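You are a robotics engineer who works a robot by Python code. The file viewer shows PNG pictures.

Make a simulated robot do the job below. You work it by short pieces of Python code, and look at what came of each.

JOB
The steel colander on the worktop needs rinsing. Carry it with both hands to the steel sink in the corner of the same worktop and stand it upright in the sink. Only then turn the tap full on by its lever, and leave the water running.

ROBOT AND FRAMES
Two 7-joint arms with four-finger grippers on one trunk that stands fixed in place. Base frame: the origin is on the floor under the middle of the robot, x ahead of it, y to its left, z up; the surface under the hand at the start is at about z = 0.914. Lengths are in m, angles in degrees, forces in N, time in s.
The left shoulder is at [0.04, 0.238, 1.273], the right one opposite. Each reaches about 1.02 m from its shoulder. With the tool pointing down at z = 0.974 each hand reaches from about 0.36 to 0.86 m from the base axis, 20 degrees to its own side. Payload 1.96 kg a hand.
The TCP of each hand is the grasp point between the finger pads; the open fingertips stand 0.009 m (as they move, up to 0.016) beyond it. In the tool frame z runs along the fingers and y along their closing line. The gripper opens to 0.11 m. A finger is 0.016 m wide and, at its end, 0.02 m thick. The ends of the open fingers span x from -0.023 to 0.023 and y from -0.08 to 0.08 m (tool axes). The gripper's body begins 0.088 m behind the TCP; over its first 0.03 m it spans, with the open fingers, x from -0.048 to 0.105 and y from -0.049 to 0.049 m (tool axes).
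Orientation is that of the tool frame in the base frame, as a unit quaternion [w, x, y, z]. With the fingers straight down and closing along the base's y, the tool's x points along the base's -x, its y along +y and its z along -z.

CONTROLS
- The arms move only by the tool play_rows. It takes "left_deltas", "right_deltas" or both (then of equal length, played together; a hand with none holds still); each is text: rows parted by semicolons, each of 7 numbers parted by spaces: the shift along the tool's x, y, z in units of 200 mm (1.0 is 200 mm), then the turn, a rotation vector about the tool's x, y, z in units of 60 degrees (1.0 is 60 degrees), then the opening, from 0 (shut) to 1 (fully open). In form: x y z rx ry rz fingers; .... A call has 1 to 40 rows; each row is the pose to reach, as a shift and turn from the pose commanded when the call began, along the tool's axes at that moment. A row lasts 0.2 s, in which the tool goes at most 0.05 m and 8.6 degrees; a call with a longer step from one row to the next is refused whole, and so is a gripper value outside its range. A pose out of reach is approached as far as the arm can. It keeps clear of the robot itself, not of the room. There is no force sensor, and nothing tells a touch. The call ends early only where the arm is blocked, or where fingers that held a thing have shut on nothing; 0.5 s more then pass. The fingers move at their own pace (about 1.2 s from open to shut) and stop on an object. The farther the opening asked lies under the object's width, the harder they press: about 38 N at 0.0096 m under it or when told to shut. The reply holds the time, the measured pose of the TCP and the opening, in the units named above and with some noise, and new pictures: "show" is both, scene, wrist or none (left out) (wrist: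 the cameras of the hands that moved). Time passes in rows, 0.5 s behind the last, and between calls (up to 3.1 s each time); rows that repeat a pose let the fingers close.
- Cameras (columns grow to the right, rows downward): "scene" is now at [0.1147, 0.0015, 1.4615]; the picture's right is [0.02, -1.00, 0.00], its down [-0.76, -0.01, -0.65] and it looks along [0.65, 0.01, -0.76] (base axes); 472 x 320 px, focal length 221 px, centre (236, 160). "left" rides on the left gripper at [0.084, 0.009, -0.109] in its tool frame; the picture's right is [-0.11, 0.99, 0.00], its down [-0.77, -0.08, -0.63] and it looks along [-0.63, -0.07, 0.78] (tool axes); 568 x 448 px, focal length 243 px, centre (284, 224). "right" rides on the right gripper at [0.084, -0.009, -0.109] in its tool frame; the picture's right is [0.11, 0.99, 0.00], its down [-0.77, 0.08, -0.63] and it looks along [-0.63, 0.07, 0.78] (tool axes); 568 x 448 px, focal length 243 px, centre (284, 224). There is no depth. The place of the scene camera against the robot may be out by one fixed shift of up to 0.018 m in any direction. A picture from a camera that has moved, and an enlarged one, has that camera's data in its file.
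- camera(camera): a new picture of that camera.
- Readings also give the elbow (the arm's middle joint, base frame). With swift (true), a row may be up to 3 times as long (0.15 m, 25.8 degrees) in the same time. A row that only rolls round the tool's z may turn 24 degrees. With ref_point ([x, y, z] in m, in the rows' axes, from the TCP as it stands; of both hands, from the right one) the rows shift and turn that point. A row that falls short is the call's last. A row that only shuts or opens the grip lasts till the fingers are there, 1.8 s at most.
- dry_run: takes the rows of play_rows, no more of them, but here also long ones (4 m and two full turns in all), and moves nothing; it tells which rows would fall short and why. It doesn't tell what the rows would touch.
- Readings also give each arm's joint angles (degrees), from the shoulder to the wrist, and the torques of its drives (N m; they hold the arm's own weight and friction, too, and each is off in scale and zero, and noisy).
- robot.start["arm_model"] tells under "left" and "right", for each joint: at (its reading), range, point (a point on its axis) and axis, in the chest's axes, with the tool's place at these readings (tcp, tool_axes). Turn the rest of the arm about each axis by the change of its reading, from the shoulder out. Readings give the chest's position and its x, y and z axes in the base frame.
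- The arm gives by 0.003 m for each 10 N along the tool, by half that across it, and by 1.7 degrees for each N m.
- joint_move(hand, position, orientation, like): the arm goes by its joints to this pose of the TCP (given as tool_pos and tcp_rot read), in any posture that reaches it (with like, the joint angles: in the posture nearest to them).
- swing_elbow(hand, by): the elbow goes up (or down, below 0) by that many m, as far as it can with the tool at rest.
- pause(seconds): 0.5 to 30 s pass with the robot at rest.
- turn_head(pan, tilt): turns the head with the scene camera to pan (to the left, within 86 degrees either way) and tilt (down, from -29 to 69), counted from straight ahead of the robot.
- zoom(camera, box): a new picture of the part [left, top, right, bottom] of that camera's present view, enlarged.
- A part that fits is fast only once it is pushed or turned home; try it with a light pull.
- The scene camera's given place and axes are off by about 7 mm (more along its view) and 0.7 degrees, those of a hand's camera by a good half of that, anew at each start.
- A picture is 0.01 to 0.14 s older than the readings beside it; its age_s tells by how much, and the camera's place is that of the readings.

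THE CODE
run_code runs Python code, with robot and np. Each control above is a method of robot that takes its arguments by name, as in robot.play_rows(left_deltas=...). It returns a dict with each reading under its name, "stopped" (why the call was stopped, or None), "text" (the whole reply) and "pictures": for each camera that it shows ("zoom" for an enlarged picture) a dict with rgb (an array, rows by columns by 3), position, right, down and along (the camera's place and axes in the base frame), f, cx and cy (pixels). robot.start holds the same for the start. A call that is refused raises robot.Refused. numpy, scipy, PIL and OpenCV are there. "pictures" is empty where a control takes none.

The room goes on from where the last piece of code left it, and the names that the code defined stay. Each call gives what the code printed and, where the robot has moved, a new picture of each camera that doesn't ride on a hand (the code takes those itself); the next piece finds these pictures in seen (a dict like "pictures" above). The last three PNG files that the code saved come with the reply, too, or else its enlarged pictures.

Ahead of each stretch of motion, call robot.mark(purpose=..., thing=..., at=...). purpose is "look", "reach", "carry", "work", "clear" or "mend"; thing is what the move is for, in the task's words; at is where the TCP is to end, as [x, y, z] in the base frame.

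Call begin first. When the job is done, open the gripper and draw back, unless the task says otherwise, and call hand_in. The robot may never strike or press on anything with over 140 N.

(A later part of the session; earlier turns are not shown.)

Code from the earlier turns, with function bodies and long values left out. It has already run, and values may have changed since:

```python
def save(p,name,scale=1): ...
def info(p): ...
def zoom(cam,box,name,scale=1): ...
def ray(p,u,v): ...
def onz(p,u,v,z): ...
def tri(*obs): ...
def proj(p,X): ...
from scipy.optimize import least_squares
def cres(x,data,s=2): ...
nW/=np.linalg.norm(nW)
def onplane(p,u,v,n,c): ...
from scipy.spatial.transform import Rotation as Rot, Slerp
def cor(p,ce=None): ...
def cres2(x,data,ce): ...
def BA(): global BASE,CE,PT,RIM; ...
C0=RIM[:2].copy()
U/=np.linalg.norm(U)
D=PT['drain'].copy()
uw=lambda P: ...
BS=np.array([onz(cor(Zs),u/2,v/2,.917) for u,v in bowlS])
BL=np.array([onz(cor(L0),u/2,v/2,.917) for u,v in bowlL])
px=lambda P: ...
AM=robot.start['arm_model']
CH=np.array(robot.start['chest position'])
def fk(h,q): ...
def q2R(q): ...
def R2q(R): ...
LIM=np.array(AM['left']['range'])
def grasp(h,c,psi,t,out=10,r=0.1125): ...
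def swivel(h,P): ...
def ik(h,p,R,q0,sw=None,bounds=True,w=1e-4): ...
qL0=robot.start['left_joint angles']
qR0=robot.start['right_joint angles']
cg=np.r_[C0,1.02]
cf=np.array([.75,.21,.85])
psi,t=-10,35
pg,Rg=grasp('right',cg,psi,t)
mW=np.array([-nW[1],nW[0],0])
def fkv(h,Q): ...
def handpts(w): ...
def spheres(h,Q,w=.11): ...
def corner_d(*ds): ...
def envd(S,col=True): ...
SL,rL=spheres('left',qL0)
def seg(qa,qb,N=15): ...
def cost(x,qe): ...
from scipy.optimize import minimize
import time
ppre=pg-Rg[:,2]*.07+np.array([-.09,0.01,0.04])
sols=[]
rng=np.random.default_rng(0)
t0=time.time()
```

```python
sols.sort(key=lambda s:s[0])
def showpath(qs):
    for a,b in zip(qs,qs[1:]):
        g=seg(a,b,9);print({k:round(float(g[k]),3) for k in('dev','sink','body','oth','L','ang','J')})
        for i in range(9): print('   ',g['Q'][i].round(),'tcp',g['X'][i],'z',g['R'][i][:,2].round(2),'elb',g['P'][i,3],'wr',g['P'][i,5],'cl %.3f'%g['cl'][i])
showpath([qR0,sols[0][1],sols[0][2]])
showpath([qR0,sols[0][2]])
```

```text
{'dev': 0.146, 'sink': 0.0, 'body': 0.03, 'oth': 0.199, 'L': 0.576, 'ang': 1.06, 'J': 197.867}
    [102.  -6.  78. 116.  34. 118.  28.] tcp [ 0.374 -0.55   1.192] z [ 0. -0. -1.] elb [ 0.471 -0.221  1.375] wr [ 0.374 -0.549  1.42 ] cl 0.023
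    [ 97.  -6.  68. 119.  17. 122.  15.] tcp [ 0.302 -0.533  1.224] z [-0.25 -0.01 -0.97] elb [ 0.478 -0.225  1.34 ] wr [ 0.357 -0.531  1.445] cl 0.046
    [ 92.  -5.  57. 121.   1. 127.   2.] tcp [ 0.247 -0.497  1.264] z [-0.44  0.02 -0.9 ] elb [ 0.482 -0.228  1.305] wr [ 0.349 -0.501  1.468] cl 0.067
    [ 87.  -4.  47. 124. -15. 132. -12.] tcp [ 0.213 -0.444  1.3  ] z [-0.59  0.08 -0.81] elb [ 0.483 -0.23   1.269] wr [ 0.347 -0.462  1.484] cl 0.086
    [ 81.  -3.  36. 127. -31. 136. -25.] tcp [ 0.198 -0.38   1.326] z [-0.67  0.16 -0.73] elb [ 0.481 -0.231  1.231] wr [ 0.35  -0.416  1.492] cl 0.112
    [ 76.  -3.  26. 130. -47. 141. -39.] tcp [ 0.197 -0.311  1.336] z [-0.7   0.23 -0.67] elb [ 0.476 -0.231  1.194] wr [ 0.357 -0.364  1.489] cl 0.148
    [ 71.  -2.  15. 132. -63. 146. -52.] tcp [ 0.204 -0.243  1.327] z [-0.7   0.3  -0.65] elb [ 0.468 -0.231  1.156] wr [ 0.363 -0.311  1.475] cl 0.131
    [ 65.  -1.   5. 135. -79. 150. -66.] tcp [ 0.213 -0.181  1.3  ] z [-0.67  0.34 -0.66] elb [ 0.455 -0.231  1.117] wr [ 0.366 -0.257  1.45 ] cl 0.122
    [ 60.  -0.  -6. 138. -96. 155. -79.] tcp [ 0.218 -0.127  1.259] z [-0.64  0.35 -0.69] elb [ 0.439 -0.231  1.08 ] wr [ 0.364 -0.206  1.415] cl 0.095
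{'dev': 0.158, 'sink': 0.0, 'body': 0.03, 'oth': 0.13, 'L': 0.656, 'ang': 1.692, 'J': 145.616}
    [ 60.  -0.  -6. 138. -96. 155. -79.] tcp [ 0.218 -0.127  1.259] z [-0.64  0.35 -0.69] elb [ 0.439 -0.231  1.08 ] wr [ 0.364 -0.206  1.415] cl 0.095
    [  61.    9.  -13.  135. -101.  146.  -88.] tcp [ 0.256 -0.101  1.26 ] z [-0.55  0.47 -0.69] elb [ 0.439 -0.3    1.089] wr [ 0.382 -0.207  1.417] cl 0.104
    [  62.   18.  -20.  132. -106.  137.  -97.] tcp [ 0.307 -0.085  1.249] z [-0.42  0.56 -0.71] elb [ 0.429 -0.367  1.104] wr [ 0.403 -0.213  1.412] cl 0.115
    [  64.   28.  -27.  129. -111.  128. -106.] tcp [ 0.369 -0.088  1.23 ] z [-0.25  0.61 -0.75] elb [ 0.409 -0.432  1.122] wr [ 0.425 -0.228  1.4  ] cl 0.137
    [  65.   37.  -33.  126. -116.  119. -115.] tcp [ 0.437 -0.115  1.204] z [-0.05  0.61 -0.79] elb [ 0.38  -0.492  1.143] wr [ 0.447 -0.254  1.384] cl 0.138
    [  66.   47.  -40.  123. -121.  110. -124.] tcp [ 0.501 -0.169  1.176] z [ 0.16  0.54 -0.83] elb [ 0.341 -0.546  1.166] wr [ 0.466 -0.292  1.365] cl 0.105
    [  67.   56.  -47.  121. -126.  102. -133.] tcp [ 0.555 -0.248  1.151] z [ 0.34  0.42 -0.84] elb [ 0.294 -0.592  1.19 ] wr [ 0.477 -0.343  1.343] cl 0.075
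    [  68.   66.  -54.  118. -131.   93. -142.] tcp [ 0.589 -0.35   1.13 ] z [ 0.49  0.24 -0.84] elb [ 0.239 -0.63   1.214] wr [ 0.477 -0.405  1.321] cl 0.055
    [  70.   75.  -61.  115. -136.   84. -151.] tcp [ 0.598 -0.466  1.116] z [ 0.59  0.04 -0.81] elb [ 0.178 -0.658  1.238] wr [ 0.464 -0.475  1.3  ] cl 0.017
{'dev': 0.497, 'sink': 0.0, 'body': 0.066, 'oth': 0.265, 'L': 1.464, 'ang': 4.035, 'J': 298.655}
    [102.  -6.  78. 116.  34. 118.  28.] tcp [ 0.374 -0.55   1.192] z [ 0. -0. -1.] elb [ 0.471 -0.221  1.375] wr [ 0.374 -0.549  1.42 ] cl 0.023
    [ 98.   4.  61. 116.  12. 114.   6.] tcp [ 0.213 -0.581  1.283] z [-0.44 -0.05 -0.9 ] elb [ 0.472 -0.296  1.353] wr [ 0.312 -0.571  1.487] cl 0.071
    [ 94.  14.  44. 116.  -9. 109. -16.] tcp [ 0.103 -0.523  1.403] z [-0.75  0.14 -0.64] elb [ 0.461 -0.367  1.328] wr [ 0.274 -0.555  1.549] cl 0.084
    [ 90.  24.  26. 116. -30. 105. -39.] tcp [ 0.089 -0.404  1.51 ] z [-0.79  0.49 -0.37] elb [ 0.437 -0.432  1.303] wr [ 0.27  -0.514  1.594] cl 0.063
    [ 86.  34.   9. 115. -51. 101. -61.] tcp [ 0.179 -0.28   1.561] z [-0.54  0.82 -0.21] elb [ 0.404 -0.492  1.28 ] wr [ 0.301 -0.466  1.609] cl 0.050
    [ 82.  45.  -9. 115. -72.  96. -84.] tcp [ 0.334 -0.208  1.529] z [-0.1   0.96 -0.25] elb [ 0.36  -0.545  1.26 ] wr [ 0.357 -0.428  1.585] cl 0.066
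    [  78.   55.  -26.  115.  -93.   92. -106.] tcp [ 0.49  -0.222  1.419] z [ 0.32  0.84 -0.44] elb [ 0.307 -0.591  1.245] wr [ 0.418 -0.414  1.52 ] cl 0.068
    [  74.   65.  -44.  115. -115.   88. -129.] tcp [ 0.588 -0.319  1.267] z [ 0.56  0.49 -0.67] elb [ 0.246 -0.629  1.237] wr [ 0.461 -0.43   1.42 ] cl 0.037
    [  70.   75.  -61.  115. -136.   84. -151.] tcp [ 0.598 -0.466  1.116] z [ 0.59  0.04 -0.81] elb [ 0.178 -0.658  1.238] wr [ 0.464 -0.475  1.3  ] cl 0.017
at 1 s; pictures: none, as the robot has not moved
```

```python
CMD={h:(np.array(robot.start[h+'_tool_pos']),q2R(robot.start[h+'_tcp_rot'])) for h in('left','right')}
def rowstr(h,poses):
    p0,R0=CMD[h];out=[]
    for p,R,g in poses:
        d=R0.T@(p-p0)/.2;rv=Rot.from_matrix(R0.T@R).as_rotvec()/np.radians(60)
        out.append(' '.join('%.5f'%v for v in[*d,*rv,g]))
    return '; '.join(out)
way=[([C0[0],C0[1],1.02],-10),([C0[0],C0[1],1.055],-10),([.62,-.1,1.06],-5),([.63,.2,1.06],0),([.72,.21,.95],0),([.75,.21,.85],0)]
for h in('left','right'):
    p,R=grasp(h,cg,-10,35)
    poses=[(p-R[:,2]*.08,R,.5)]+[(*grasp(h,c,ps,35),.5) for c,ps in way]
    r=robot.dry_run(**{h+'_deltas':rowstr(h,poses)});print(h,r)
```

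```text
left {'stopped': None, 'text': 'every row is in reach', 'every row is in reach': '', 'pictures': {}}
right {'stopped': None, 'text': "right hand would fall short: row 4, 5, 6, 7 (row 4: the arm would meet the robot's body; short by 0.094 m and 2.0 degrees; another posture of the arm reaches the last pose)", 'right hand would fall short': "row 4, 5, 6, 7 (row 4: the arm would meet the robot's body; short by 0.094 m and 2.0 degrees; another posture of the arm reaches the last pose)", 'pictures': {}}
at 1 s; pictures: scene
```

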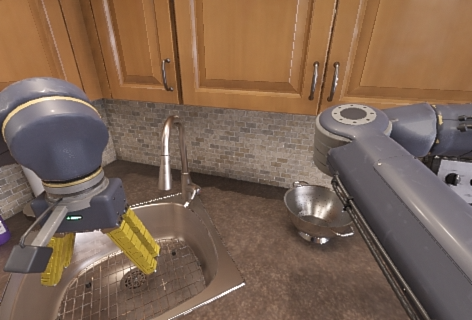

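```python
qg_A,_=ik('right',pg,Rg,[70,55,-60,90,-140,70,-150],100);qg_B,_=ik('right',pg,Rg,[70,55,-60,90,80,-70,60],100)
def cost2(x,qg):
    qs=[qR0]+list(x.reshape(-1,7));c=0
    for i,(a,b) in enumerate(zip(qs,qs[1:])):
        g=seg(a,b);need=np.full(15,.06)
        if i==0: need[:3]=[0,.025,.04]
        c+=g['L']+.1*g['ang']+g['J']/400+30*(max(0,g['dev']-.17)+max(0,g['sink']-.03)+np.maximum(need-g['cl'],0).max()+max(0,.10-g['body'])+max(0,.10-g['oth']))
    g=seg(qs[-1],qg); c+=np.linalg.norm(g['X'][0]-ppre)+.12*g['ang']+g['J']/300+max(0,g['J']-55)/20
    return c
sols2=[];t0=time.time()
for qg in(qg_A,qg_B):
    qe,e=ik('right',ppre+[-.03,.05,.02],Rg,qg,100)
    for k in range(10):
        x0=(np.array(qR0)+qe)/2+rng.normal(size=7)*[10,10,30,15,40,30,30];x0[0]-=15;x0=np.clip(x0,LIM[:,0]+8,LIM[:,1]-8)
        f=minimize(lambda x:cost2(x*100,qg),np.r_[x0,qe]/100,method='SLSQP',bounds=np.tile((LIM+[10,-10])/100,(2,1)),options=dict(maxiter=80,eps=1e-3))
        sols2.append((f.fun,f.x.reshape(2,7)*100));print(round(f.fun,2),(f.x*100).round(),round(time.time()-t0))
sols2.sort(key=lambda s:s[0]);showpath([qR0,*sols2[0][1]])
```

```text
3.26 [  69.   33.   14.  134.  -64.  154.  -96.   69.   71.  -47.  123. -125.  106. -150.] 3
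4.27 [  59.   21.    0.  117.  -10.  122.  -78.   64.   51.  -41.  117. -101.   84. -148.] 3
3.29 [  73.   25.   13.  134.  -63.  154.  -84.   78.   63.  -56.  119. -116.  106. -140.] 6
4.03 [  50.   32.  -23.  121.  -46.  154.  -81.   66.   61.  -73.  121. -103.   45. -144.] 8
3.39 [  63.   50.   19.  118.  -81.  154. -117.   75.   63.  -41.  118. -121.  104. -144.] 11
3.29 [  61.   35.   12.  132.  -64.  148.  -96.   69.   72.  -45.  124. -118.  100. -150.] 12
3.41 [  75.   24.   11.  123.  -41.  143.  -61.   74.   73.  -51.  123. -107.   93. -145.] 13
3.27 [  69.   36.   14.  134.  -68.  154.  -98.   69.   71.  -46.  124. -116.  100. -146.] 17
3.31 [  62.   27.   17.  131.  -62.  144.  -79.   73.   70.  -51.  121. -115.  102. -142.] 19
3.43 [  79.   32.   10.  119.  -67.  154.  -91.   93.   60.  -57.  114. -112.  101. -145.] 21
5.12 [121.  62. -17.  71.  54.  25.  43. 106.  83. -25. 108.  79. -63.  58.] 24
4.08 [ 55.  19. -17. 130.  30.  97.  34.  63.  44. -41. 118.  86. -35.  65.] 26
4.22 [ 83.  15. -23. 131.  70. 114.  34.  50.  62. -39. 119.  95. -39.  66.] 28
5.33 [123.  65. -16.  95.  70.  62.   8. 109.  87. -32. 110.  85. -57.  68.] 29
4.04 [ 56.  19. -15. 132.  25.  89.  31.  72.  56. -38. 124.  91. -42.  68.] 31
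5.0 [111.  63. -36. 102.  27. 117.  16.  97.  68. -34. 116.  89. -49.  55.] 32
4.17 [ 74.  13. -14. 132.  58.  79.  33.  79.  47. -33. 117.  93. -44.  66.] 34
4.33 [ 57.  32.  -4. 126.  35.  95.  15.  96.  72. -28. 115.  87. -57.  63.] 35
4.32 [ 68.  14.  -8. 128.  77.  85.  57.  55.  45. -33. 118.  91. -38.  64.] 38
4.39 [ 77.  39.   9. 129.  52.  70.  38.  94.  52. -32. 112. 101. -57.  62.] 40
{'dev': 0.119, 'sink': 0.0, 'body': 0.066, 'oth': 0.265, 'L': 0.434, 'ang': 0.823, 'J': 183.278}
    [102.  -6.  78. 116.  34. 118.  28.] tcp [ 0.374 -0.55   1.192] z [ 0. -0. -1.] elb [ 0.471 -0.221  1.375] wr [ 0.374 -0.549  1.42 ] cl 0.023
    [ 98.  -2.  70. 118.  21. 122.  13.] tcp [ 0.297 -0.557  1.211] z [-0.18  0.02 -0.98] elb [ 0.477 -0.257  1.347] wr [ 0.337 -0.561  1.435] cl 0.052
    [ 94.   3.  62. 120.   9. 127.  -3.] tcp [ 0.232 -0.546  1.237] z [-0.33  0.07 -0.94] elb [ 0.478 -0.293  1.319] wr [ 0.306 -0.561  1.452] cl 0.081
    [ 90.   8.  54. 123.  -3. 131. -18.] tcp [ 0.183 -0.521  1.267] z [-0.43  0.14 -0.89] elb [ 0.474 -0.328  1.29 ] wr [ 0.282 -0.552  1.47 ] cl 0.090
    [ 86.  13.  46. 125. -15. 136. -34.] tcp [ 0.153 -0.486  1.295] z [-0.5   0.21 -0.84] elb [ 0.466 -0.362  1.262] wr [ 0.268 -0.534  1.486] cl 0.093
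    [ 81.  18.  38. 127. -28. 140. -49.] tcp [ 0.141 -0.446  1.317] z [-0.53  0.29 -0.8 ] elb [ 0.453 -0.394  1.236] wr [ 0.262 -0.511  1.498] cl 0.095
    [ 77.  23.  30. 130. -40. 145. -65.] tcp [ 0.143 -0.405  1.328] z [-0.53  0.34 -0.77] elb [ 0.437 -0.425  1.211] wr [ 0.265 -0.483  1.504] cl 0.095
    [ 73.  28.  22. 132. -52. 149. -81.] tcp [ 0.156 -0.368  1.327] z [-0.52  0.37 -0.77] elb [ 0.417 -0.455  1.188] wr [ 0.274 -0.453  1.502] cl 0.101
    [ 69.  33.  14. 134. -64. 154. -96.] tcp [ 0.174 -0.338  1.313] z [-0.5   0.37 -0.78] elb [ 0.394 -0.483  1.168] wr [ 0.288 -0.423  1.491] cl 0.111
{'dev': 0.122, 'sink': 0.0, 'body': 0.115, 'oth': 0.291, 'L': 0.47, 'ang': 1.188, 'J': 119.527}
    [ 69.  33.  14. 134. -64. 154. -96.] tcp [ 0.174 -0.338  1.313] z [-0.5   0.37 -0.78] elb [ 0.394 -0.483  1.168] wr [ 0.288 -0.423  1.491] cl 0.111
    [  69.   37.    6.  133.  -72.  148. -103.] tcp [ 0.202 -0.3    1.326] z [-0.45  0.47 -0.76] elb [ 0.377 -0.51   1.177] wr [ 0.305 -0.408  1.498] cl 0.108
    [  69.   42.   -1.  131.  -79.  142. -110.] tcp [ 0.241 -0.269  1.327] z [-0.36  0.55 -0.75] elb [ 0.357 -0.535  1.185] wr [ 0.323 -0.395  1.498] cl 0.105
    [  69.   47.   -9.  130.  -87.  136. -117.] tcp [ 0.288 -0.249  1.318] z [-0.24  0.6  -0.76] elb [ 0.336 -0.559  1.194] wr [ 0.343 -0.385  1.492] cl 0.102
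    [  69.   52.  -17.  129.  -94.  130. -123.] tcp [ 0.34  -0.242  1.3  ] z [-0.11  0.61 -0.79] elb [ 0.312 -0.581  1.202] wr [ 0.364 -0.381  1.479] cl 0.100
    [  69.   57.  -24.  127. -102.  124. -130.] tcp [ 0.393 -0.252  1.274] z [ 0.04  0.58 -0.82] elb [ 0.287 -0.601  1.211] wr [ 0.384 -0.383  1.46 ] cl 0.098
    [  69.   62.  -32.  126. -110.  118. -137.] tcp [ 0.442 -0.277  1.241] z [ 0.17  0.5  -0.85] elb [ 0.26  -0.619  1.219] wr [ 0.402 -0.391  1.435] cl 0.093
    [  69.   67.  -40.  125. -117.  112. -144.] tcp [ 0.483 -0.318  1.206] z [ 0.29  0.38 -0.88] elb [ 0.232 -0.635  1.228] wr [ 0.417 -0.405  1.406] cl 0.081
    [  69.   71.  -47.  123. -125.  106. -150.] tcp [ 0.513 -0.372  1.169] z [ 0.38  0.24 -0.89] elb [ 0.201 -0.65   1.236] wr [ 0.426 -0.426  1.373] cl 0.060
at 1 s; pictures: none, as the robot has not moved
```

```python
def segd(S,A,B):
    d=(B-A)[:,None];k=np.clip(((S-A[:,None])*d).sum(-1)/(d*d).sum(-1),0,1);return np.linalg.norm(S-A[:,None]-k[...,None]*d,axis=-1)
_seg=seg
def seg(qa,qb,N=15):
    g=_seg(qa,qb,N);S,r=spheres('right',g['Q']);H=S[:,r==0];P=g['P']
    g['own']=min(segd(H,P[:,1],P[:,3]).min()-.065,segd(H,P[:,3],P[:,3]*.3+P[:,5]*.7).min()-.045+.02);return g
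def cost2(x,qg):
    qs=[qR0]+list(x.reshape(-1,7));c=0
    for i,(a,b) in enumerate(zip(qs,qs[1:])):
        g=seg(a,b);need=np.full(15,.06)
        if i==0: need[:3]=[0,.025,.04]
        c+=g['L']+.1*g['ang']+g['J']/400+30*(max(0,g['dev']-.17)+max(0,g['sink']-.03)+np.maximum(need-g['cl'],0).max()+max(0,.06-g['body'])+max(0,.10-g['oth'])+max(0,.05-g['own']))
    g=seg(qs[-1],qg); c+=np.linalg.norm(g['X'][0]-ppre)+.12*g['ang']+g['J']/300+max(0,g['J']-55)/20
    return c
sols2=[];t0=time.time()
for qg in(qg_A,qg_B):
    qe,e=ik('right',ppre+[-.03,.05,.02],Rg,qg,100)
    for k in range(8):
        x0=(np.array(qR0)+qe)/2+rng.normal(size=7)*[10,10,20,10,30,20,20];x0[0]-=15;x0=np.clip(x0,LIM[:,0]+8,LIM[:,1]-8)
        f=minimize(lambda x:cost2(x*100,qg),np.r_[x0,qe]/100,method='SLSQP',bounds=np.tile((LIM+[10,-10])/100,(2,1)),options=dict(maxiter=80,eps=1e-3))
        sols2.append((f.fun,f.x.reshape(2,7)*100));print(round(f.fun,2),(f.x*100).round(),round(time.time()-t0))
sols2.sort(key=lambda s:s[0]);showpath([qR0,*sols2[0][1]])
```

```text
2.63 [  81.   29.   23.  128.  -31.  102.  -55.   77.   68.  -46.  121. -119.   98. -145.] 2
2.73 [  82.   25.   18.  129.  -30.  100.  -60.   82.   51.  -45.  116. -111.   98. -143.] 4
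3.08 [  73.   53.   59.  121.  -44.  111.  -28.   75.   57.  -42.  117.  -99.   80. -144.] 5
2.61 [  76.   34.   15.  132.  -34.  103.  -59.   69.   74.  -47.  125. -106.   82. -142.] 7
2.61 [  70.   23.   19.  129.  -51.  107.  -77.   68.   67.  -44.  121. -111.   97. -144.] 12
3.51 [ 118.   33.   27.  108.  -45.  100.  -53.  107.   72.  -38.  115. -126.   70. -151.] 13
2.87 [  77.   45.    4.  116.   -0.  108.  -78.   78.   64.  -51.  118.  -99.   87. -144.] 14
2.61 [  66.   20.    3.  128.  -34.  107.  -66.   74.   69.  -46.  123. -112.   96. -145.] 16
3.42 [ 52.  36. -16. 124.  45. 126.  55.  56.  42. -35. 117.  90. -33.  64.] 19
3.55 [114.  44. -26. 104.  51.  99.  17.  86.  55. -32. 118.  89. -47.  58.] 22
3.02 [ 54.  13. -12. 134.  46.  84.  34.  80.  50. -34. 116. 100. -44.  66.] 24
4.19 [118.  44. -13. 117.  99.  84.  45.  76.  53. -24. 118. 100. -49.  44.] 26
3.02 [ 67.   6. -24. 125.  53. 105.  54.  52.  54. -35. 117.  92. -44.  74.] 29
3.33 [ 94.   6. -10. 117.  58.  80.  56.  77.  48. -31. 121.  86. -50.  65.] 31
3.12 [ 69.  14. -13. 127.  48.  84.  43.  83.  47. -31. 116.  91. -48.  66.] 32
3.03 [ 61.   9.  -7. 133.  36.  67.  46.  71.  51. -33. 120.  96. -45.  70.] 34
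{'dev': 0.162, 'sink': 0.0, 'body': 0.066, 'oth': 0.265, 'L': 0.559, 'ang': 1.548, 'J': 146.518}
    [102.  -6.  78. 116.  34. 118.  28.] tcp [ 0.374 -0.55   1.192] z [ 0. -0. -1.] elb [ 0.471 -0.221  1.375] wr [ 0.374 -0.549  1.42 ] cl 0.023
    [ 98.  -3.  69. 118.  25. 116.  17.] tcp [ 0.301 -0.568  1.221] z [-0.21 -0.08 -0.97] elb [ 0.477 -0.244  1.346] wr [ 0.35  -0.55   1.443] cl 0.046
    [ 93.   0.  60. 119.  17. 115.   5.] tcp [ 0.237 -0.567  1.261] z [-0.42 -0.12 -0.9 ] elb [ 0.48  -0.267  1.315] wr [ 0.332 -0.54   1.466] cl 0.065
    [ 89.   3.  50. 121.   8. 114.  -7.] tcp [ 0.187 -0.547  1.307] z [-0.6  -0.11 -0.79] elb [ 0.48  -0.289  1.285] wr [ 0.324 -0.521  1.487] cl 0.081
    [ 84.   7.  41. 122.  -0. 112. -19.] tcp [ 0.154 -0.509  1.352] z [-0.75 -0.07 -0.66] elb [ 0.477 -0.31   1.254] wr [ 0.324 -0.493  1.503] cl 0.093
    [ 80.  10.  32. 124.  -9. 111. -31.] tcp [ 0.138 -0.459  1.391] z [-0.85  0.   -0.53] elb [ 0.471 -0.331  1.223] wr [ 0.332 -0.459  1.511] cl 0.100
    [ 75.  13.  22. 125. -17. 109. -43.] tcp [ 0.139 -0.399  1.417] z [-0.91  0.1  -0.41] elb [ 0.461 -0.35   1.193] wr [ 0.346 -0.421  1.51 ] cl 0.111
    [ 71.  16.  13. 127. -26. 108. -54.] tcp [ 0.152 -0.335  1.427] z [-0.93  0.2  -0.31] elb [ 0.449 -0.37   1.163] wr [ 0.364 -0.381  1.497] cl 0.127
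    [ 66.  20.   3. 128. -34. 107. -66.] tcp [ 0.174 -0.272  1.418] z [-0.92  0.31 -0.24] elb [ 0.434 -0.388  1.134] wr [ 0.384 -0.341  1.472] cl 0.125
{'dev': 0.137, 'sink': 0.0, 'body': 0.074, 'oth': 0.204, 'L': 0.509, 'ang': 1.903, 'J': 132.169}
    [ 66.  20.   3. 128. -34. 107. -66.] tcp [ 0.174 -0.272  1.418] z [-0.92  0.31 -0.24] elb [ 0.434 -0.388  1.134] wr [ 0.384 -0.341  1.472] cl 0.125
    [ 67.  26.  -3. 128. -44. 105. -76.] tcp [ 0.197 -0.224  1.417] z [-0.83  0.49 -0.27] elb [ 0.42  -0.429  1.148] wr [ 0.386 -0.336  1.478] cl 0.127
    [ 68.  32.  -9. 127. -54. 104. -86.] tcp [ 0.233 -0.186  1.406] z [-0.69  0.65 -0.32] elb [ 0.403 -0.468  1.162] wr [ 0.391 -0.333  1.48 ] cl 0.113
    [ 69.  38. -15. 127. -63. 103. -96.] tcp [ 0.279 -0.161  1.385] z [-0.52  0.76 -0.4 ] elb [ 0.381 -0.505  1.177] wr [ 0.397 -0.334  1.476] cl 0.101
    [  70.   44.  -21.  126.  -73.  101. -106.] tcp [ 0.331 -0.154  1.358] z [-0.32  0.81 -0.49] elb [ 0.356 -0.539  1.192] wr [ 0.403 -0.339  1.469] cl 0.091
    [  71.   51.  -27.  125.  -83.  100. -116.] tcp [ 0.386 -0.166  1.326] z [-0.11  0.81 -0.58] elb [ 0.326 -0.57   1.206] wr [ 0.41  -0.35   1.459] cl 0.085
    [  72.   57.  -34.  125.  -93.   99. -126.] tcp [ 0.437 -0.198  1.292] z [ 0.09  0.74 -0.67] elb [ 0.294 -0.598  1.22 ] wr [ 0.416 -0.366  1.445] cl 0.085
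    [  73.   63.  -40.  124. -102.   97. -136.] tcp [ 0.482 -0.248  1.26 ] z [ 0.27  0.61 -0.74] elb [ 0.258 -0.622  1.234] wr [ 0.419 -0.388  1.429] cl 0.085
    [  74.   69.  -46.  123. -112.   96. -145.] tcp [ 0.515 -0.314  1.23 ] z [ 0.42  0.44 -0.79] elb [ 0.219 -0.643  1.246] wr [ 0.419 -0.415  1.411] cl 0.073
at 1 s; pictures: none, as the robot has not moved
```

```python
from scipy.spatial import ConvexHull
from scipy.interpolate import PchipInterpolator, CubicSpline
B=np.vstack([BS,BL])[:,:2];Bm=B-2*np.outer((B-D[:2])@U[:2],U[:2]);EQ=ConvexHull(np.vstack([B,Bm])).equations
def capd(S,a,b,r):
    a=np.array(a);d=np.array(b)-a;k=np.clip((S-a)@d/(d@d),0,1);return np.linalg.norm(S-a-k[...,None]*d,axis=-1)-r
def env2(S):
    n=S@nW;z=S[...,2];ins=-(S[...,:2]@EQ[:,:2].T+EQ[:,2]).max(-1)-np.clip(.919-z,0,1)*.1
    sp=PT['spout'];co=PT['collar']
    return dict(top=corner_d(ins,z-.92,.28-S[...,0]),cab=np.minimum(corner_d(.76-n,1.355-z),corner_d(.725-n,1.39-z)),wall=1.09-n,
      spout=np.minimum(corner_d(np.linalg.norm(S[...,:2]-sp[:2],axis=-1)-.025,1.085-z,z-1.32),capd(S,[sp[0],sp[1],1.29],[co[0],co[1],1.29],.04)),
      tap=np.minimum(capd(S,[co[0],co[1],.9],[co[0],co[1],1.3],.027),capd(S,[co[0],co[1],.98],[.945,.08,.985],.025)),
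      lever=np.minimum(capd(S,PT['tip'],PT['bend'],.007),capd(S,PT['bend'],[.935,.08,1.005],.007)))
def colpts(c,dpsi):
    a=np.linspace(0,2*np.pi,36);P=[np.stack([r*np.cos(a),r*np.sin(a),z+0*a],1) for r,z in((.122,.02),(.105,-.03),(.085,-.06),(.062,-.106))]
    H=np.array([(s*.15,y,.02) for s in(-1,1) for y in(-.028,0,.028)])@Rot.from_euler('z',8.7+dpsi,degrees=True).as_matrix().T
    return np.vstack(P+[H])+c
def smooth(way,n,wts=None,ease=(.2,.25)):
    way=np.array(way,float);w=np.ones(way.shape[1]) if wts is None else np.array(wts)
    s=np.r_[0,np.cumsum(np.linalg.norm(np.diff(way,axis=0)*w,axis=1))];s/=s[-1]
    tt=np.linspace(0,1,1001);v=np.minimum(1,np.minimum((tt+.02)/max(ease[0],1e-6),(1.02-tt)/max(ease[1],1e-6)));c=np.r_[0,np.cumsum(v[1:])];c/=c[-1]
    return PchipInterpolator(s,way)(np.interp(np.arange(1,n+1)/n,tt,c))
T=32;PS0=-10
wayc=[[C0[0],C0[1],1.02,PS0],[C0[0]-.006,C0[1]+.004,1.048,PS0],[.67,-.23,1.058,-7],[.605,-.02,1.06,0],[.60,.13,1.055,4],[.655,.205,1.015,5],[.715,.215,.96,5],[.742,.214,.91,5],[.745,.213,.875,5]]
CP=smooth(wayc,30,[1,1,1,0])
qs={'left':qL0,'right':qg_A}
for c in np.vstack([wayc[0],CP[1::2]]):
    line='%s col '%c+' '.join('%s %.3f'%(k,v.min()) for k,v in env2(colpts(c[:3],c[3]-PS0)).items() if v.min()<.06)
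    for h in qs:
        qs[h],e=ik(h,*grasp(h,c[:3],c[3],T),qs[h],88);S,r=spheres(h,qs[h],0.0)
        line+='\n      %s %s '%(h,qs[h].round())+' '.join('%s %.3f'%(k,(v-r).min()) for k,v in env2(S).items() if (v-r).min()<.07)
    print(line)
```

```text
[  0.749  -0.362   1.02  -10.   ] col top -0.006
      left [  86.  -17.  -95.   43. -130.   68. -139.] 
      right [  83.   61.  -89.   87. -124.   63. -153.] 
[  0.745  -0.36    1.041 -10.   ] col top 0.015
      left [  88.  -16.  -94.   45. -131.   71. -139.] 
      right [  86.   61.  -91.   88. -124.   65. -153.] cab 0.054
[ 0.732 -0.345  1.052 -9.8  ] col top 0.026
      left [  89.  -11.  -93.   54. -134.   74. -135.] 
      right [  88.   62.  -92.   93. -125.   67. -150.] cab 0.047
[ 0.698 -0.288  1.056 -8.491] col top 0.030
      left [  89.   -1.  -93.   74. -140.   80. -126.] 
      right [  89.   62.  -92.  103. -131.   70. -141.] cab 0.066
[ 0.666 -0.219  1.058 -6.707] col top 0.032
      left [  89.    9.  -93.   91. -145.   85. -121.] 
      right [  89.   59.  -93.  112. -138.   75. -133.] 
[ 0.64  -0.157  1.059 -4.672] col top 0.033
      left [  90.   17.  -93.  103. -148.   88. -117.] 
      right [  89.   55.  -93.  118. -143.   80. -126.] 
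[ 0.618 -0.092  1.06  -2.366] col top 0.034
      left [  90.   26.  -93.  113. -151.   91. -115.] 
      right [  89.   49.  -93.  121. -146.   85. -121.] 
[ 0.605 -0.026  1.06  -0.181] col top 0.034
      left [  90.   34.  -93.  119. -151.   91. -114.] 
      right [  90.   41.  -93.  122. -149.   88. -117.] 
[0.602 0.043 1.059 1.864] col top 0.033 spout 0.050
      left [  89.   43.  -93.  123. -150.   89. -116.] 
      right [  90.   32.  -93.  119. -151.   91. -115.] 
[0.6   0.111 1.056 3.63 ] col top 0.040 spout 0.025
      left [  89.   52.  -93.  125. -148.   86. -120.] 
      right [  89.   24.  -93.  114. -152.   92. -113.] 
[0.616 0.171 1.043 4.62 ] col spout 0.031
      left [  87.   58.  -92.  121. -145.   79. -125.] 
      right [  88.   16.  -94.  106. -152.   90. -113.] 
[0.663 0.207 1.009 5.   ] col spout 0.056
      left [  82.   58.  -90.  111. -142.   72. -131.] 
      right [  86.   10.  -95.   92. -150.   83. -116.] 
[0.712 0.215 0.964 5.   ] col lever 0.052
      left [  77.   53.  -89.   99. -140.   66. -135.] 
      right [  82.    7.  -97.   80. -147.   74. -120.] spout 0.061
[0.739 0.214 0.921 5.   ] col lever 0.035
      left [  73.   50.  -88.   92. -140.   61. -136.] 
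      right [  79.    5.  -98.   71. -145.   68. -122.] top 0.047 spout 0.068
[0.744 0.213 0.89  5.   ] col top 0.057 lever 0.055
      left [  70.   48.  -88.   88. -141.   58. -136.] 
      right [  77.    3.  -99.   67. -145.   64. -122.] top 0.032
[0.745 0.213 0.875 5.   ] col top 0.055
      left [  69.   47.  -88.   87. -141.   57. -135.] 
      right [  76.    3.  -99.   66. -145.   63. -121.] top 0.030
at 1 s; pictures: none, as the robot has not moved
```

```python
pgR,RgR=grasp('right',cg,PS0,T);pgL,RgL=grasp('left',cg,PS0,T)
pst=np.array([.55,-.43,1.14]);qe,e=ik('right',pst,RgR,qg_A,98);print(qe,e)
def cost3(x):
    qs=[qR0,x,qe];c=0
    for i,(a,b) in enumerate(zip(qs,qs[1:])):
        g=seg(a,b);need=np.full(15,.06)
        if i==0: need[:3]=[0,.025,.04]
        else: need[-2:]=.04
        c+=g['L']+.1*g['ang']+g['J']/400+30*(max(0,g['dev']-.175)+max(0,g['sink']-.03)+np.maximum(need-g['cl'],0).max()+max(0,.065-g['body'])+max(0,.10-g['oth'])+max(0,.05-g['own']))
    return c
best=min((minimize(lambda x:cost3(x*100),(np.array([76,30,12,126,-42,106,-70])+rng.normal(size=7)*5)/100,method='SLSQP',bounds=(LIM+[12,-12])/100,options=dict(maxiter=80,eps=1e-3)) for k in range(6)),key=lambda f:f.fun)
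qv=best.x*100;print(best.fun,seg(qR0,qv)['own'],seg(qv,qe)['own']);showpath([qR0,qv,qe])
```

```text
[  84.145   77.418  -73.366  123.34  -132.858   88.56  -145.816] 1.005421477184862e-08
2.4640358374804947 0.04616507792448293 0.05018658875448759
{'dev': 0.174, 'sink': 0.0, 'body': 0.066, 'oth': 0.265, 'L': 0.59, 'ang': 1.389, 'J': 147.142}
    [102.  -6.  78. 116.  34. 118.  28.] tcp [ 0.374 -0.55   1.192] z [ 0. -0. -1.] elb [ 0.471 -0.221  1.375] wr [ 0.374 -0.549  1.42 ] cl 0.023
    [ 99.  -0.  70. 118.  25. 117.  17.] tcp [ 0.286 -0.578  1.215] z [-0.2  -0.03 -0.98] elb [ 0.475 -0.269  1.351] wr [ 0.331 -0.57   1.438] cl 0.054
    [ 95.   6.  62. 119.  16. 117.   5.] tcp [ 0.205 -0.582  1.249] z [-0.39 -0.01 -0.92] elb [ 0.473 -0.316  1.327] wr [ 0.293 -0.579  1.459] cl 0.081
    [ 91.  13.  54. 121.   7. 116.  -6.] tcp [ 0.138 -0.565  1.291] z [-0.54  0.05 -0.84] elb [ 0.465 -0.362  1.302] wr [ 0.262 -0.576  1.482] cl 0.083
    [ 88.  19.  46. 122.  -2. 116. -18.] tcp [ 0.091 -0.529  1.335] z [-0.66  0.15 -0.74] elb [ 0.45  -0.406  1.279] wr [ 0.241 -0.564  1.503] cl 0.074
    [ 84.  26.  37. 124. -11. 115. -29.] tcp [ 0.068 -0.481  1.376] z [-0.72  0.28 -0.64] elb [ 0.431 -0.447  1.257] wr [ 0.231 -0.544  1.522] cl 0.070
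    [ 80.  32.  29. 125. -20. 115. -41.] tcp [ 0.067 -0.426  1.408] z [-0.72  0.41 -0.55] elb [ 0.406 -0.486  1.239] wr [ 0.232 -0.52   1.535] cl 0.077
    [ 76.  38.  21. 127. -29. 114. -53.] tcp [ 0.087 -0.372  1.426] z [-0.68  0.54 -0.5 ] elb [ 0.377 -0.522  1.223] wr [ 0.242 -0.495  1.54 ] cl 0.089
    [ 73.  45.  13. 128. -38. 113. -64.] tcp [ 0.123 -0.323  1.426] z [-0.6   0.64 -0.48] elb [ 0.344 -0.555  1.212] wr [ 0.259 -0.47   1.535] cl 0.102
{'dev': 0.174, 'sink': 0.0, 'body': 0.108, 'oth': 0.266, 'L': 0.665, 'ang': 1.881, 'J': 157.994}
    [ 73.  45.  13. 128. -38. 113. -64.] tcp [ 0.123 -0.323  1.426] z [-0.6   0.64 -0.48] elb [ 0.344 -0.555  1.212] wr [ 0.259 -0.47   1.535] cl 0.102
    [ 74.  49.   2. 127. -50. 110. -74.] tcp [ 0.181 -0.271  1.431] z [-0.45  0.75 -0.48] elb [ 0.328 -0.572  1.225] wr [ 0.284 -0.441  1.542] cl 0.101
    [ 76.  53.  -9. 127. -62. 107. -85.] tcp [ 0.25  -0.234  1.418] z [-0.27  0.81 -0.52] elb [ 0.31  -0.588  1.237] wr [ 0.312 -0.418  1.537] cl 0.103
    [ 77.  57. -19. 126. -74. 104. -95.] tcp [ 0.322 -0.217  1.389] z [-0.08  0.81 -0.58] elb [ 0.291 -0.603  1.247] wr [ 0.34  -0.401  1.522] cl 0.106
    [  78.   61.  -30.  126.  -85.  101. -105.] tcp [ 0.392 -0.223  1.347] z [ 0.11  0.74 -0.66] elb [ 0.269 -0.617  1.255] wr [ 0.368 -0.393  1.498] cl 0.108
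    [  80.   65.  -41.  125.  -97.   98. -115.] tcp [ 0.455 -0.252  1.298] z [ 0.28  0.62 -0.73] elb [ 0.246 -0.63   1.261] wr [ 0.392 -0.393  1.465] cl 0.099
    [  81.   69.  -52.  125. -109.   95. -125.] tcp [ 0.503 -0.299  1.245] z [ 0.41  0.45 -0.79] elb [ 0.222 -0.643  1.265] wr [ 0.411 -0.402  1.425] cl 0.087
    [  83.   73.  -63.  124. -121.   92. -136.] tcp [ 0.536 -0.36   1.191] z [ 0.5   0.26 -0.83] elb [ 0.195 -0.653  1.268] wr [ 0.422 -0.419  1.38 ] cl 0.068
    [  84.   77.  -73.  123. -133.   89. -146.] tcp [ 0.55 -0.43  1.14] z [ 0.55  0.05 -0.84] elb [ 0.167 -0.663  1.269] wr [ 0.425 -0.442  1.33 ] cl 0.047
at 1 s; pictures: none, as the robot has not moved
```

```python
LOG=[]
def brief(r):
    LOG.append(r)
    print('t',r['time'],'stopped',r['stopped'])
    for h in('left','right'): print(' ',h,r[h+'_tool_pos'],r[h+'_tcp_rot'],'w',r[h+'_width'],'q',r[h+'_joint angles'],'tq',r[h+'_joint torques'],'elb',r[h+'_elbow'])
robot.mark(purpose='reach',thing='steel colander',at=pgR.tolist())
X,R,_,_=fk('right',qv)
r=robot.joint_move(hand='right',position=X.tolist(),orientation=R2q(R),like=qv.tolist());brief(r)
if r['stopped'] is None and np.abs(np.array(r['right_joint angles'])-qv).max()<12:
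    r=robot.joint_move(hand='right',position=pst.tolist(),orientation=R2q(RgR),like=qe.tolist());brief(r)
    CMD['right']=(pst,RgR)
print(r['text'])
```

```text
t 4.3 stopped None
  left [0.413, 0.1706, 1.1971] [0.0, -0.03, 1.0, -0.001] w 0.1099 q [107.8, 42.2, -84.5, 129.0, -107.7, 116.7, -127.2] tq [22.85, -3.64, 10.44, -3.93, 0.25, 0.0, -0.41] elb [0.3739, 0.5106, 1.3813]
  right [0.1221, -0.3235, 1.4255] [-0.405, 0.147, 0.848, 0.309] w 0.1099 q [107.4, -7.1, 55.1, 128.2, -56.3, 127.4, 5.7] tq [21.91, -0.62, -6.92, -7.2, -1.49, -0.91, 0.44] elb [0.4602, -0.2085, 1.4229]
time: 4.3
left_tool_pos: [0.413, 0.1706, 1.1971]
left_tcp_rot: [0.0, -0.03, 1.0, -0.001]
left_width: 0.1099
left_joint angles: [107.8, 42.2, -84.5, 129.0, -107.7, 116.7, -127.2]
left_joint torques: [22.85, -3.64, 10.44, -3.93, 0.25, 0.0, -0.41]
left_elbow: [0.3739, 0.5106, 1.3813]
right_tool_pos: [0.1221, -0.3235, 1.4255]
right_tcp_rot: [-0.405, 0.147, 0.848, 0.309]
right_width: 0.1099
right_joint angles: [107.4, -7.1, 55.1, 128.2, -56.3, 127.4, 5.7]
right_joint torques: [21.91, -0.62, -6.92, -7.2, -1.49, -0.91, 0.44]
right_elbow: [0.4602, -0.2085, 1.4229]
chest position: [-0.0003, 0.0004, 1.2726]
chest axes: [[1.0, 0.0, 0.0], [0.0, 1.0, 0.0], [0.0, 0.0, 1.0]]
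head pan, tilt: [-5.0, 25.1]
at 4 s; pictures: scene
```

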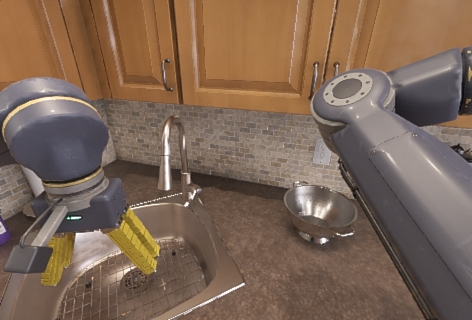

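```python
qn=np.array(r['right_joint angles']);Xv,Rv=X,R
CMD['right']=(Xv,Rv)
showpath([qn,qe]);print(seg(qn,qe)['own'])
print(swivel('right',fk('right',qn)[2]))
q=qn
for sw in range(-110,-300,-20):
    q,e=ik('right',Xv,Rv,q,sw,False);g=seg(qR0,q);g2=seg(q,qe);print(sw,q.round(),round(e,4),fk('right',q)[2][3],'dev1 %.3f own %.3f dev2 %.3f own %.3f'%(g['dev'],g['own'],g2['dev'],g2['own']))
poses=[(pst,RgR,.5),(pgR-RgR[:,2]*.08,RgR,.5)]+[(*grasp('right',c[:3],c[3],T),.5) for c in wayc]
print(robot.dry_run(right_deltas=rowstr('right',poses))['text'])
```

```text
{'dev': 0.287, 'sink': 0.0, 'body': 0.046, 'oth': 0.23, 'L': 0.952, 'ang': 2.356, 'J': 233.533}
    [107.  -7.  55. 128. -56. 127.   6.] tcp [ 0.122 -0.323  1.426] z [-0.6   0.64 -0.48] elb [ 0.456 -0.21   1.423] wr [ 0.258 -0.469  1.535] cl 0.153
    [104.   3.  39. 128. -66. 123. -13.] tcp [ 0.103 -0.283  1.485] z [-0.49  0.77 -0.41] elb [ 0.46  -0.285  1.408] wr [ 0.215 -0.458  1.579] cl 0.119
    [102.  14.  23. 127. -75. 118. -32.] tcp [ 0.126 -0.226  1.53 ] z [-0.32  0.88 -0.36] elb [ 0.451 -0.358  1.388] wr [ 0.198 -0.425  1.613] cl 0.097
    [ 99.  25.   7. 126. -85. 113. -51.] tcp [ 0.193 -0.172  1.549] z [-0.09  0.93 -0.35] elb [ 0.431 -0.426  1.366] wr [ 0.213 -0.384  1.63 ] cl 0.063
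    [ 96.  35.  -9. 126. -95. 108. -70.] tcp [ 0.294 -0.144  1.533] z [ 0.17  0.9  -0.4 ] elb [ 0.399 -0.488  1.342] wr [ 0.255 -0.349  1.623] cl 0.033
    [  93.   46.  -25.  125. -104.  103.  -89.] tcp [ 0.406 -0.156  1.477] z [ 0.4   0.78 -0.49] elb [ 0.357 -0.545  1.318] wr [ 0.316 -0.333  1.588] cl 0.050
    [  90.   56.  -41.  125. -114.   98. -108.] tcp [ 0.502 -0.214  1.386] z [ 0.55  0.57 -0.61] elb [ 0.304 -0.594  1.297] wr [ 0.376 -0.344  1.524] cl 0.084
    [  87.   67.  -57.  124. -123.   93. -127.] tcp [ 0.556 -0.31   1.268] z [ 0.6   0.32 -0.73] elb [ 0.24  -0.634  1.28 ] wr [ 0.418 -0.382  1.435] cl 0.080
    [  84.   77.  -73.  123. -133.   89. -146.] tcp [ 0.55 -0.43  1.14] z [ 0.55  0.05 -0.84] elb [ 0.167 -0.663  1.269] wr [ 0.425 -0.442  1.33 ] cl 0.047
0.03090937964015107
-99.3340445893916
-110 [101.  -2.  48. 128. -54. 125.  -3.] 0.0 [ 0.471 -0.248  1.378] dev1 0.063 own 0.034 dev2 0.278 own 0.034
-130 [ 90.  10.  36. 128. -49. 120. -20.] 0.0 [ 0.472 -0.332  1.302] dev1 0.096 own 0.041 dev2 0.257 own 0.049
-150 [ 82.  23.  26. 128. -44. 116. -37.] 0.0 [ 0.441 -0.425  1.246] dev1 0.129 own 0.044 dev2 0.228 own 0.055
-170 [ 75.  38.  17. 128. -40. 114. -55.] 0.0 [ 0.38  -0.516  1.216] dev1 0.161 own 0.046 dev2 0.193 own 0.052
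-190 [ 70.  53.   8. 128. -36. 114. -75.] 0.0 [ 0.298 -0.594  1.216] dev1 0.190 own 0.046 dev2 0.151 own 0.044
-210 [ 69.  69.  -3. 128. -33. 115. -95.] 0.0 [ 0.204 -0.649  1.246] dev1 0.215 own 0.042 dev2 0.104 own 0.035
-230 [  93.   84.  -39.  128.  -32.  118. -116.] 0.0 [ 0.109 -0.675  1.302] dev1 0.232 own 0.029 dev2 0.060 own 0.029
-250 [ 205.   78. -164.  128.  -33.  123. -138.] 0.0 [ 0.025 -0.669  1.378] dev1 0.278 own 0.020 dev2 0.039 own 0.020
-270 [ 211.   62. -182.  128.  -35.  129. -161.] 0.0 [-0.038 -0.631  1.464] dev1 0.283 own 0.017 dev2 0.053 own 0.015
-290 [ 208.   47. -192.  128.  -40.  135. -185.] 0.0 [-0.072 -0.566  1.55 ] dev1 0.281 own 0.007 dev2 0.074 own 0.007
every row is in reach
at 4 s; pictures: scene
```

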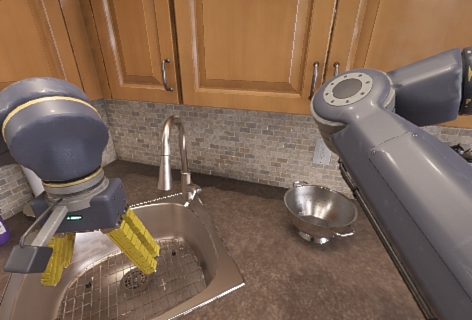

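```python
def path(h,wps,n,ease=(.2,.25),start=None):
    # wps: list of (p,R,g); smooth path from the commanded pose
    p0,R0=CMD[h] if start is None else start[:2]
    g0=GR[h] if start is None else start[2]
    Re=wps[-1][1]
    way=[np.r_[p,Rot.from_matrix(Re.T@R).as_rotvec(),g] for p,R,g in [(p0,R0,g0)]+wps]
    A=smooth(way,n,[1,1,1,.25,.25,.25,0],ease)
    return [(a[:3],Re@Rot.from_rotvec(a[3:6]).as_matrix(),float(np.clip(a[6],0,1))) for a in A]
def steps(h,P):
    Q=[CMD[h]]+[p[:2] for p in P]
    return max(np.linalg.norm(a[0]-b[0]) for a,b in zip(Q,Q[1:])),max(np.degrees(Rot.from_matrix(a[1].T@b[1]).magnitude()) for a,b in zip(Q,Q[1:]))
GR={'left':1.,'right':1.}
preR=pgR-RgR[:,2]*.075+[-.01,0,0];preL=pgL-RgL[:,2]*.075+[-.01,0,0]
Xm,Rm,_,_=fk('right',qv*.5+qe*.5)
PR=path('right',[(np.array([.37,-.29,1.33]),Rm,.8),(np.array([.58,-.44,1.135]),RgR,.55),(preR,RgR,.5)],26)
PL=path('left',[(np.array([.60,-.10,1.135]),Slerp([0,1],Rot.from_matrix([CMD['left'][1],RgL]))(.8).as_matrix(),.6),(preL,RgL,.5)],26,ease=(.5,.25))
print(steps('right',PR),steps('left',PL))
for a,b in zip(PL[1::2],PR[1::2]):
    wl=a[0]-a[1][:,2]*.228;wr=b[0]-b[1][:,2]*.228
    print(a[0],b[0],'wr',wl,wr,'d %.3f'%np.linalg.norm(wr-[.04,-.238,1.273]),'cab %.3f %.3f'%(env2(wl)['cab']-.065,env2(wr)['cab']-.065))
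ex=lambda h:[(*grasp(h,c[:3],c[3],T),.5) for c in wayc]
print(robot.dry_run(left_deltas=rowstr('left',PL+ex('left')),right_deltas=rowstr('right',PR+ex('right')))['text'])
```

```text
(np.float64(0.0352526613228096), np.float64(8.030323141000464)) (np.float64(0.03112059288284484), np.float64(2.3386637757994344))
[0.416 0.165 1.196] [ 0.143 -0.317  1.421] wr [0.414 0.166 1.424] [ 0.266 -0.471  1.535] d 0.417 cab 0.351 0.224
[0.424 0.151 1.194] [ 0.189 -0.305  1.408] wr [0.415 0.155 1.422] [ 0.281 -0.472  1.531] d 0.424 cab 0.345 0.210
[0.437 0.13  1.191] [ 0.251 -0.295  1.386] wr [0.418 0.137 1.418] [ 0.303 -0.471  1.521] d 0.430 cab 0.335 0.191
[0.455 0.101 1.186] [ 0.31  -0.291  1.361] wr [0.424 0.114 1.411] [ 0.323 -0.467  1.505] d 0.432 cab 0.320 0.173
[0.478 0.065 1.178] [ 0.364 -0.29   1.334] wr [0.433 0.084 1.401] [ 0.343 -0.461  1.483] d 0.431 cab 0.300 0.159
[0.508 0.022 1.169] [ 0.409 -0.298  1.302] wr [0.447 0.048 1.387] [ 0.359 -0.452  1.463] d 0.429 cab 0.272 0.147
[ 0.542 -0.025  1.157] [ 0.448 -0.325  1.264] wr [0.467 0.008 1.369] [ 0.372 -0.442  1.445] d 0.426 cab 0.238 0.139
[ 0.578 -0.072  1.143] [ 0.485 -0.361  1.223] wr [ 0.49  -0.032  1.35 ] [ 0.386 -0.433  1.416] d 0.422 cab 0.202 0.131
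[ 0.614 -0.118  1.129] [ 0.524 -0.4    1.182] wr [ 0.518 -0.073  1.331] [ 0.407 -0.433  1.375] d 0.428 cab 0.165 0.112
[ 0.654 -0.163  1.113] [ 0.57  -0.435  1.142] wr [ 0.549 -0.114  1.31 ] [ 0.446 -0.447  1.332] d 0.460 cab 0.130 0.082
[ 0.688 -0.2    1.098] [ 0.622 -0.457  1.111] wr [ 0.579 -0.148  1.291] [ 0.497 -0.47   1.301] d 0.513 cab 0.104 0.054
[ 0.711 -0.223  1.087] [ 0.661 -0.471  1.091] wr [ 0.599 -0.17   1.278] [ 0.536 -0.483  1.281] d 0.553 cab 0.091 0.039
[ 0.721 -0.234  1.083] [ 0.678 -0.477  1.083] wr [ 0.608 -0.179  1.273] [ 0.553 -0.489  1.273] d 0.571 cab 0.087 0.034
every row is in reach
at 4 s; pictures: scene
```

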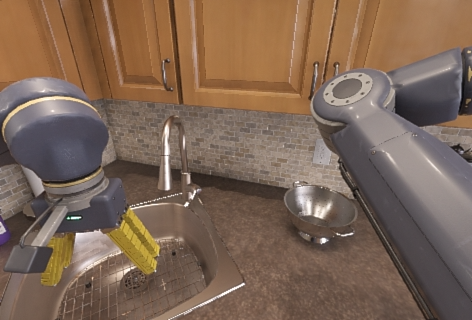

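```python
def play(PL=None,PR=None,show=None):
    kw={}
    if PL is not None: kw['left_deltas']=rowstr('left',PL)
    if PR is not None: kw['right_deltas']=rowstr('right',PR)
    if show: kw['show']=show
    r=robot.play_rows(**kw)
    for h,P in(('left',PL),('right',PR)):
        if P is not None:
            CMD[h]=P[-1][:2];GR[h]=P[-1][2]
            print(h,'err',np.round((np.array(r[h+'_tool_pos'])-P[-1][0])*1000,1),'mm',np.degrees(Rot.from_matrix(q2R(r[h+'_tcp_rot'])@P[-1][1].T).as_rotvec()).round(2))
    brief(r)
    for k,p in r['pictures'].items(): p['cam']=['scene','left','right'].index(k)
    extra=[l for l in r['text'].split('\n') if not l.startswith(('time','left_','right_','chest','head'))]
    if extra: print(extra)
    return r
stR=np.array([.635,-.463,1.105]);stL=np.array([.69,-.205,1.098])
PR=path('right',[(np.array([.37,-.29,1.33]),Rm,.8),(np.array([.57,-.435,1.142]),RgR,.55),(stR,RgR,.5)],24)
PL=path('left',[(stL,RgL,.5)],24,ease=(.5,.25))
print(steps('right',PR),steps('left',PL))
d=robot.dry_run(left_deltas=rowstr('left',PL+ex('left')),right_deltas=rowstr('right',PR+ex('right')))['text'];print(d)
if d.startswith('every'):
    robot.mark(purpose='reach',thing='steel colander',at=pgR.tolist())
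    r=play(PL,PR,'both');L2=r['pictures']['left'];R2=r['pictures']['right'];S2=r['pictures']['scene']
    save(L2,'l2.png',2);save(R2,'r2.png',2);save(S2,'s2.png',3)
```

```text
(np.float64(0.035582303650943045), np.float64(8.437013634213733)) (np.float64(0.029946672069616147), np.float64(2.191407699444818))
every row is in reach
left err [1.1 1.1 0.1] mm [0.13 0.17 0.2 ]
right err [ 1.1 -0.5 -0.8] mm [ 0.18 -0.03 -0.02]
t 9.8 stopped None
  left [0.6911, -0.2039, 1.0981] [0.265, 0.058, 0.957, -0.106] w 0.0557 q [92.7, -3.4, -91.6, 75.5, -138.9, 83.3, -126.9] tq [33.91, -0.21, 12.03, -0.09, -0.41, -0.52, -0.45] elb [0.4802, 0.1779, 1.2917]
  right [0.6361, -0.4635, 1.1042] [0.281, 0.108, 0.952, 0.061] w 0.0567 q [60.7, 67.0, -47.8, 106.7, -140.1, 92.8, -160.9] tq [22.17, 9.79, 10.52, 1.22, -0.57, -0.37, 0.35] elb [0.2208, -0.6374, 1.1955]
["left joints allow a turn about the tool's z of: [60.0, -310.0]", "right joints allow a turn about the tool's z of: [350.0, -10.0]"]
at 10 s; pictures: scene, l2.png, r2.png, s2.png
```

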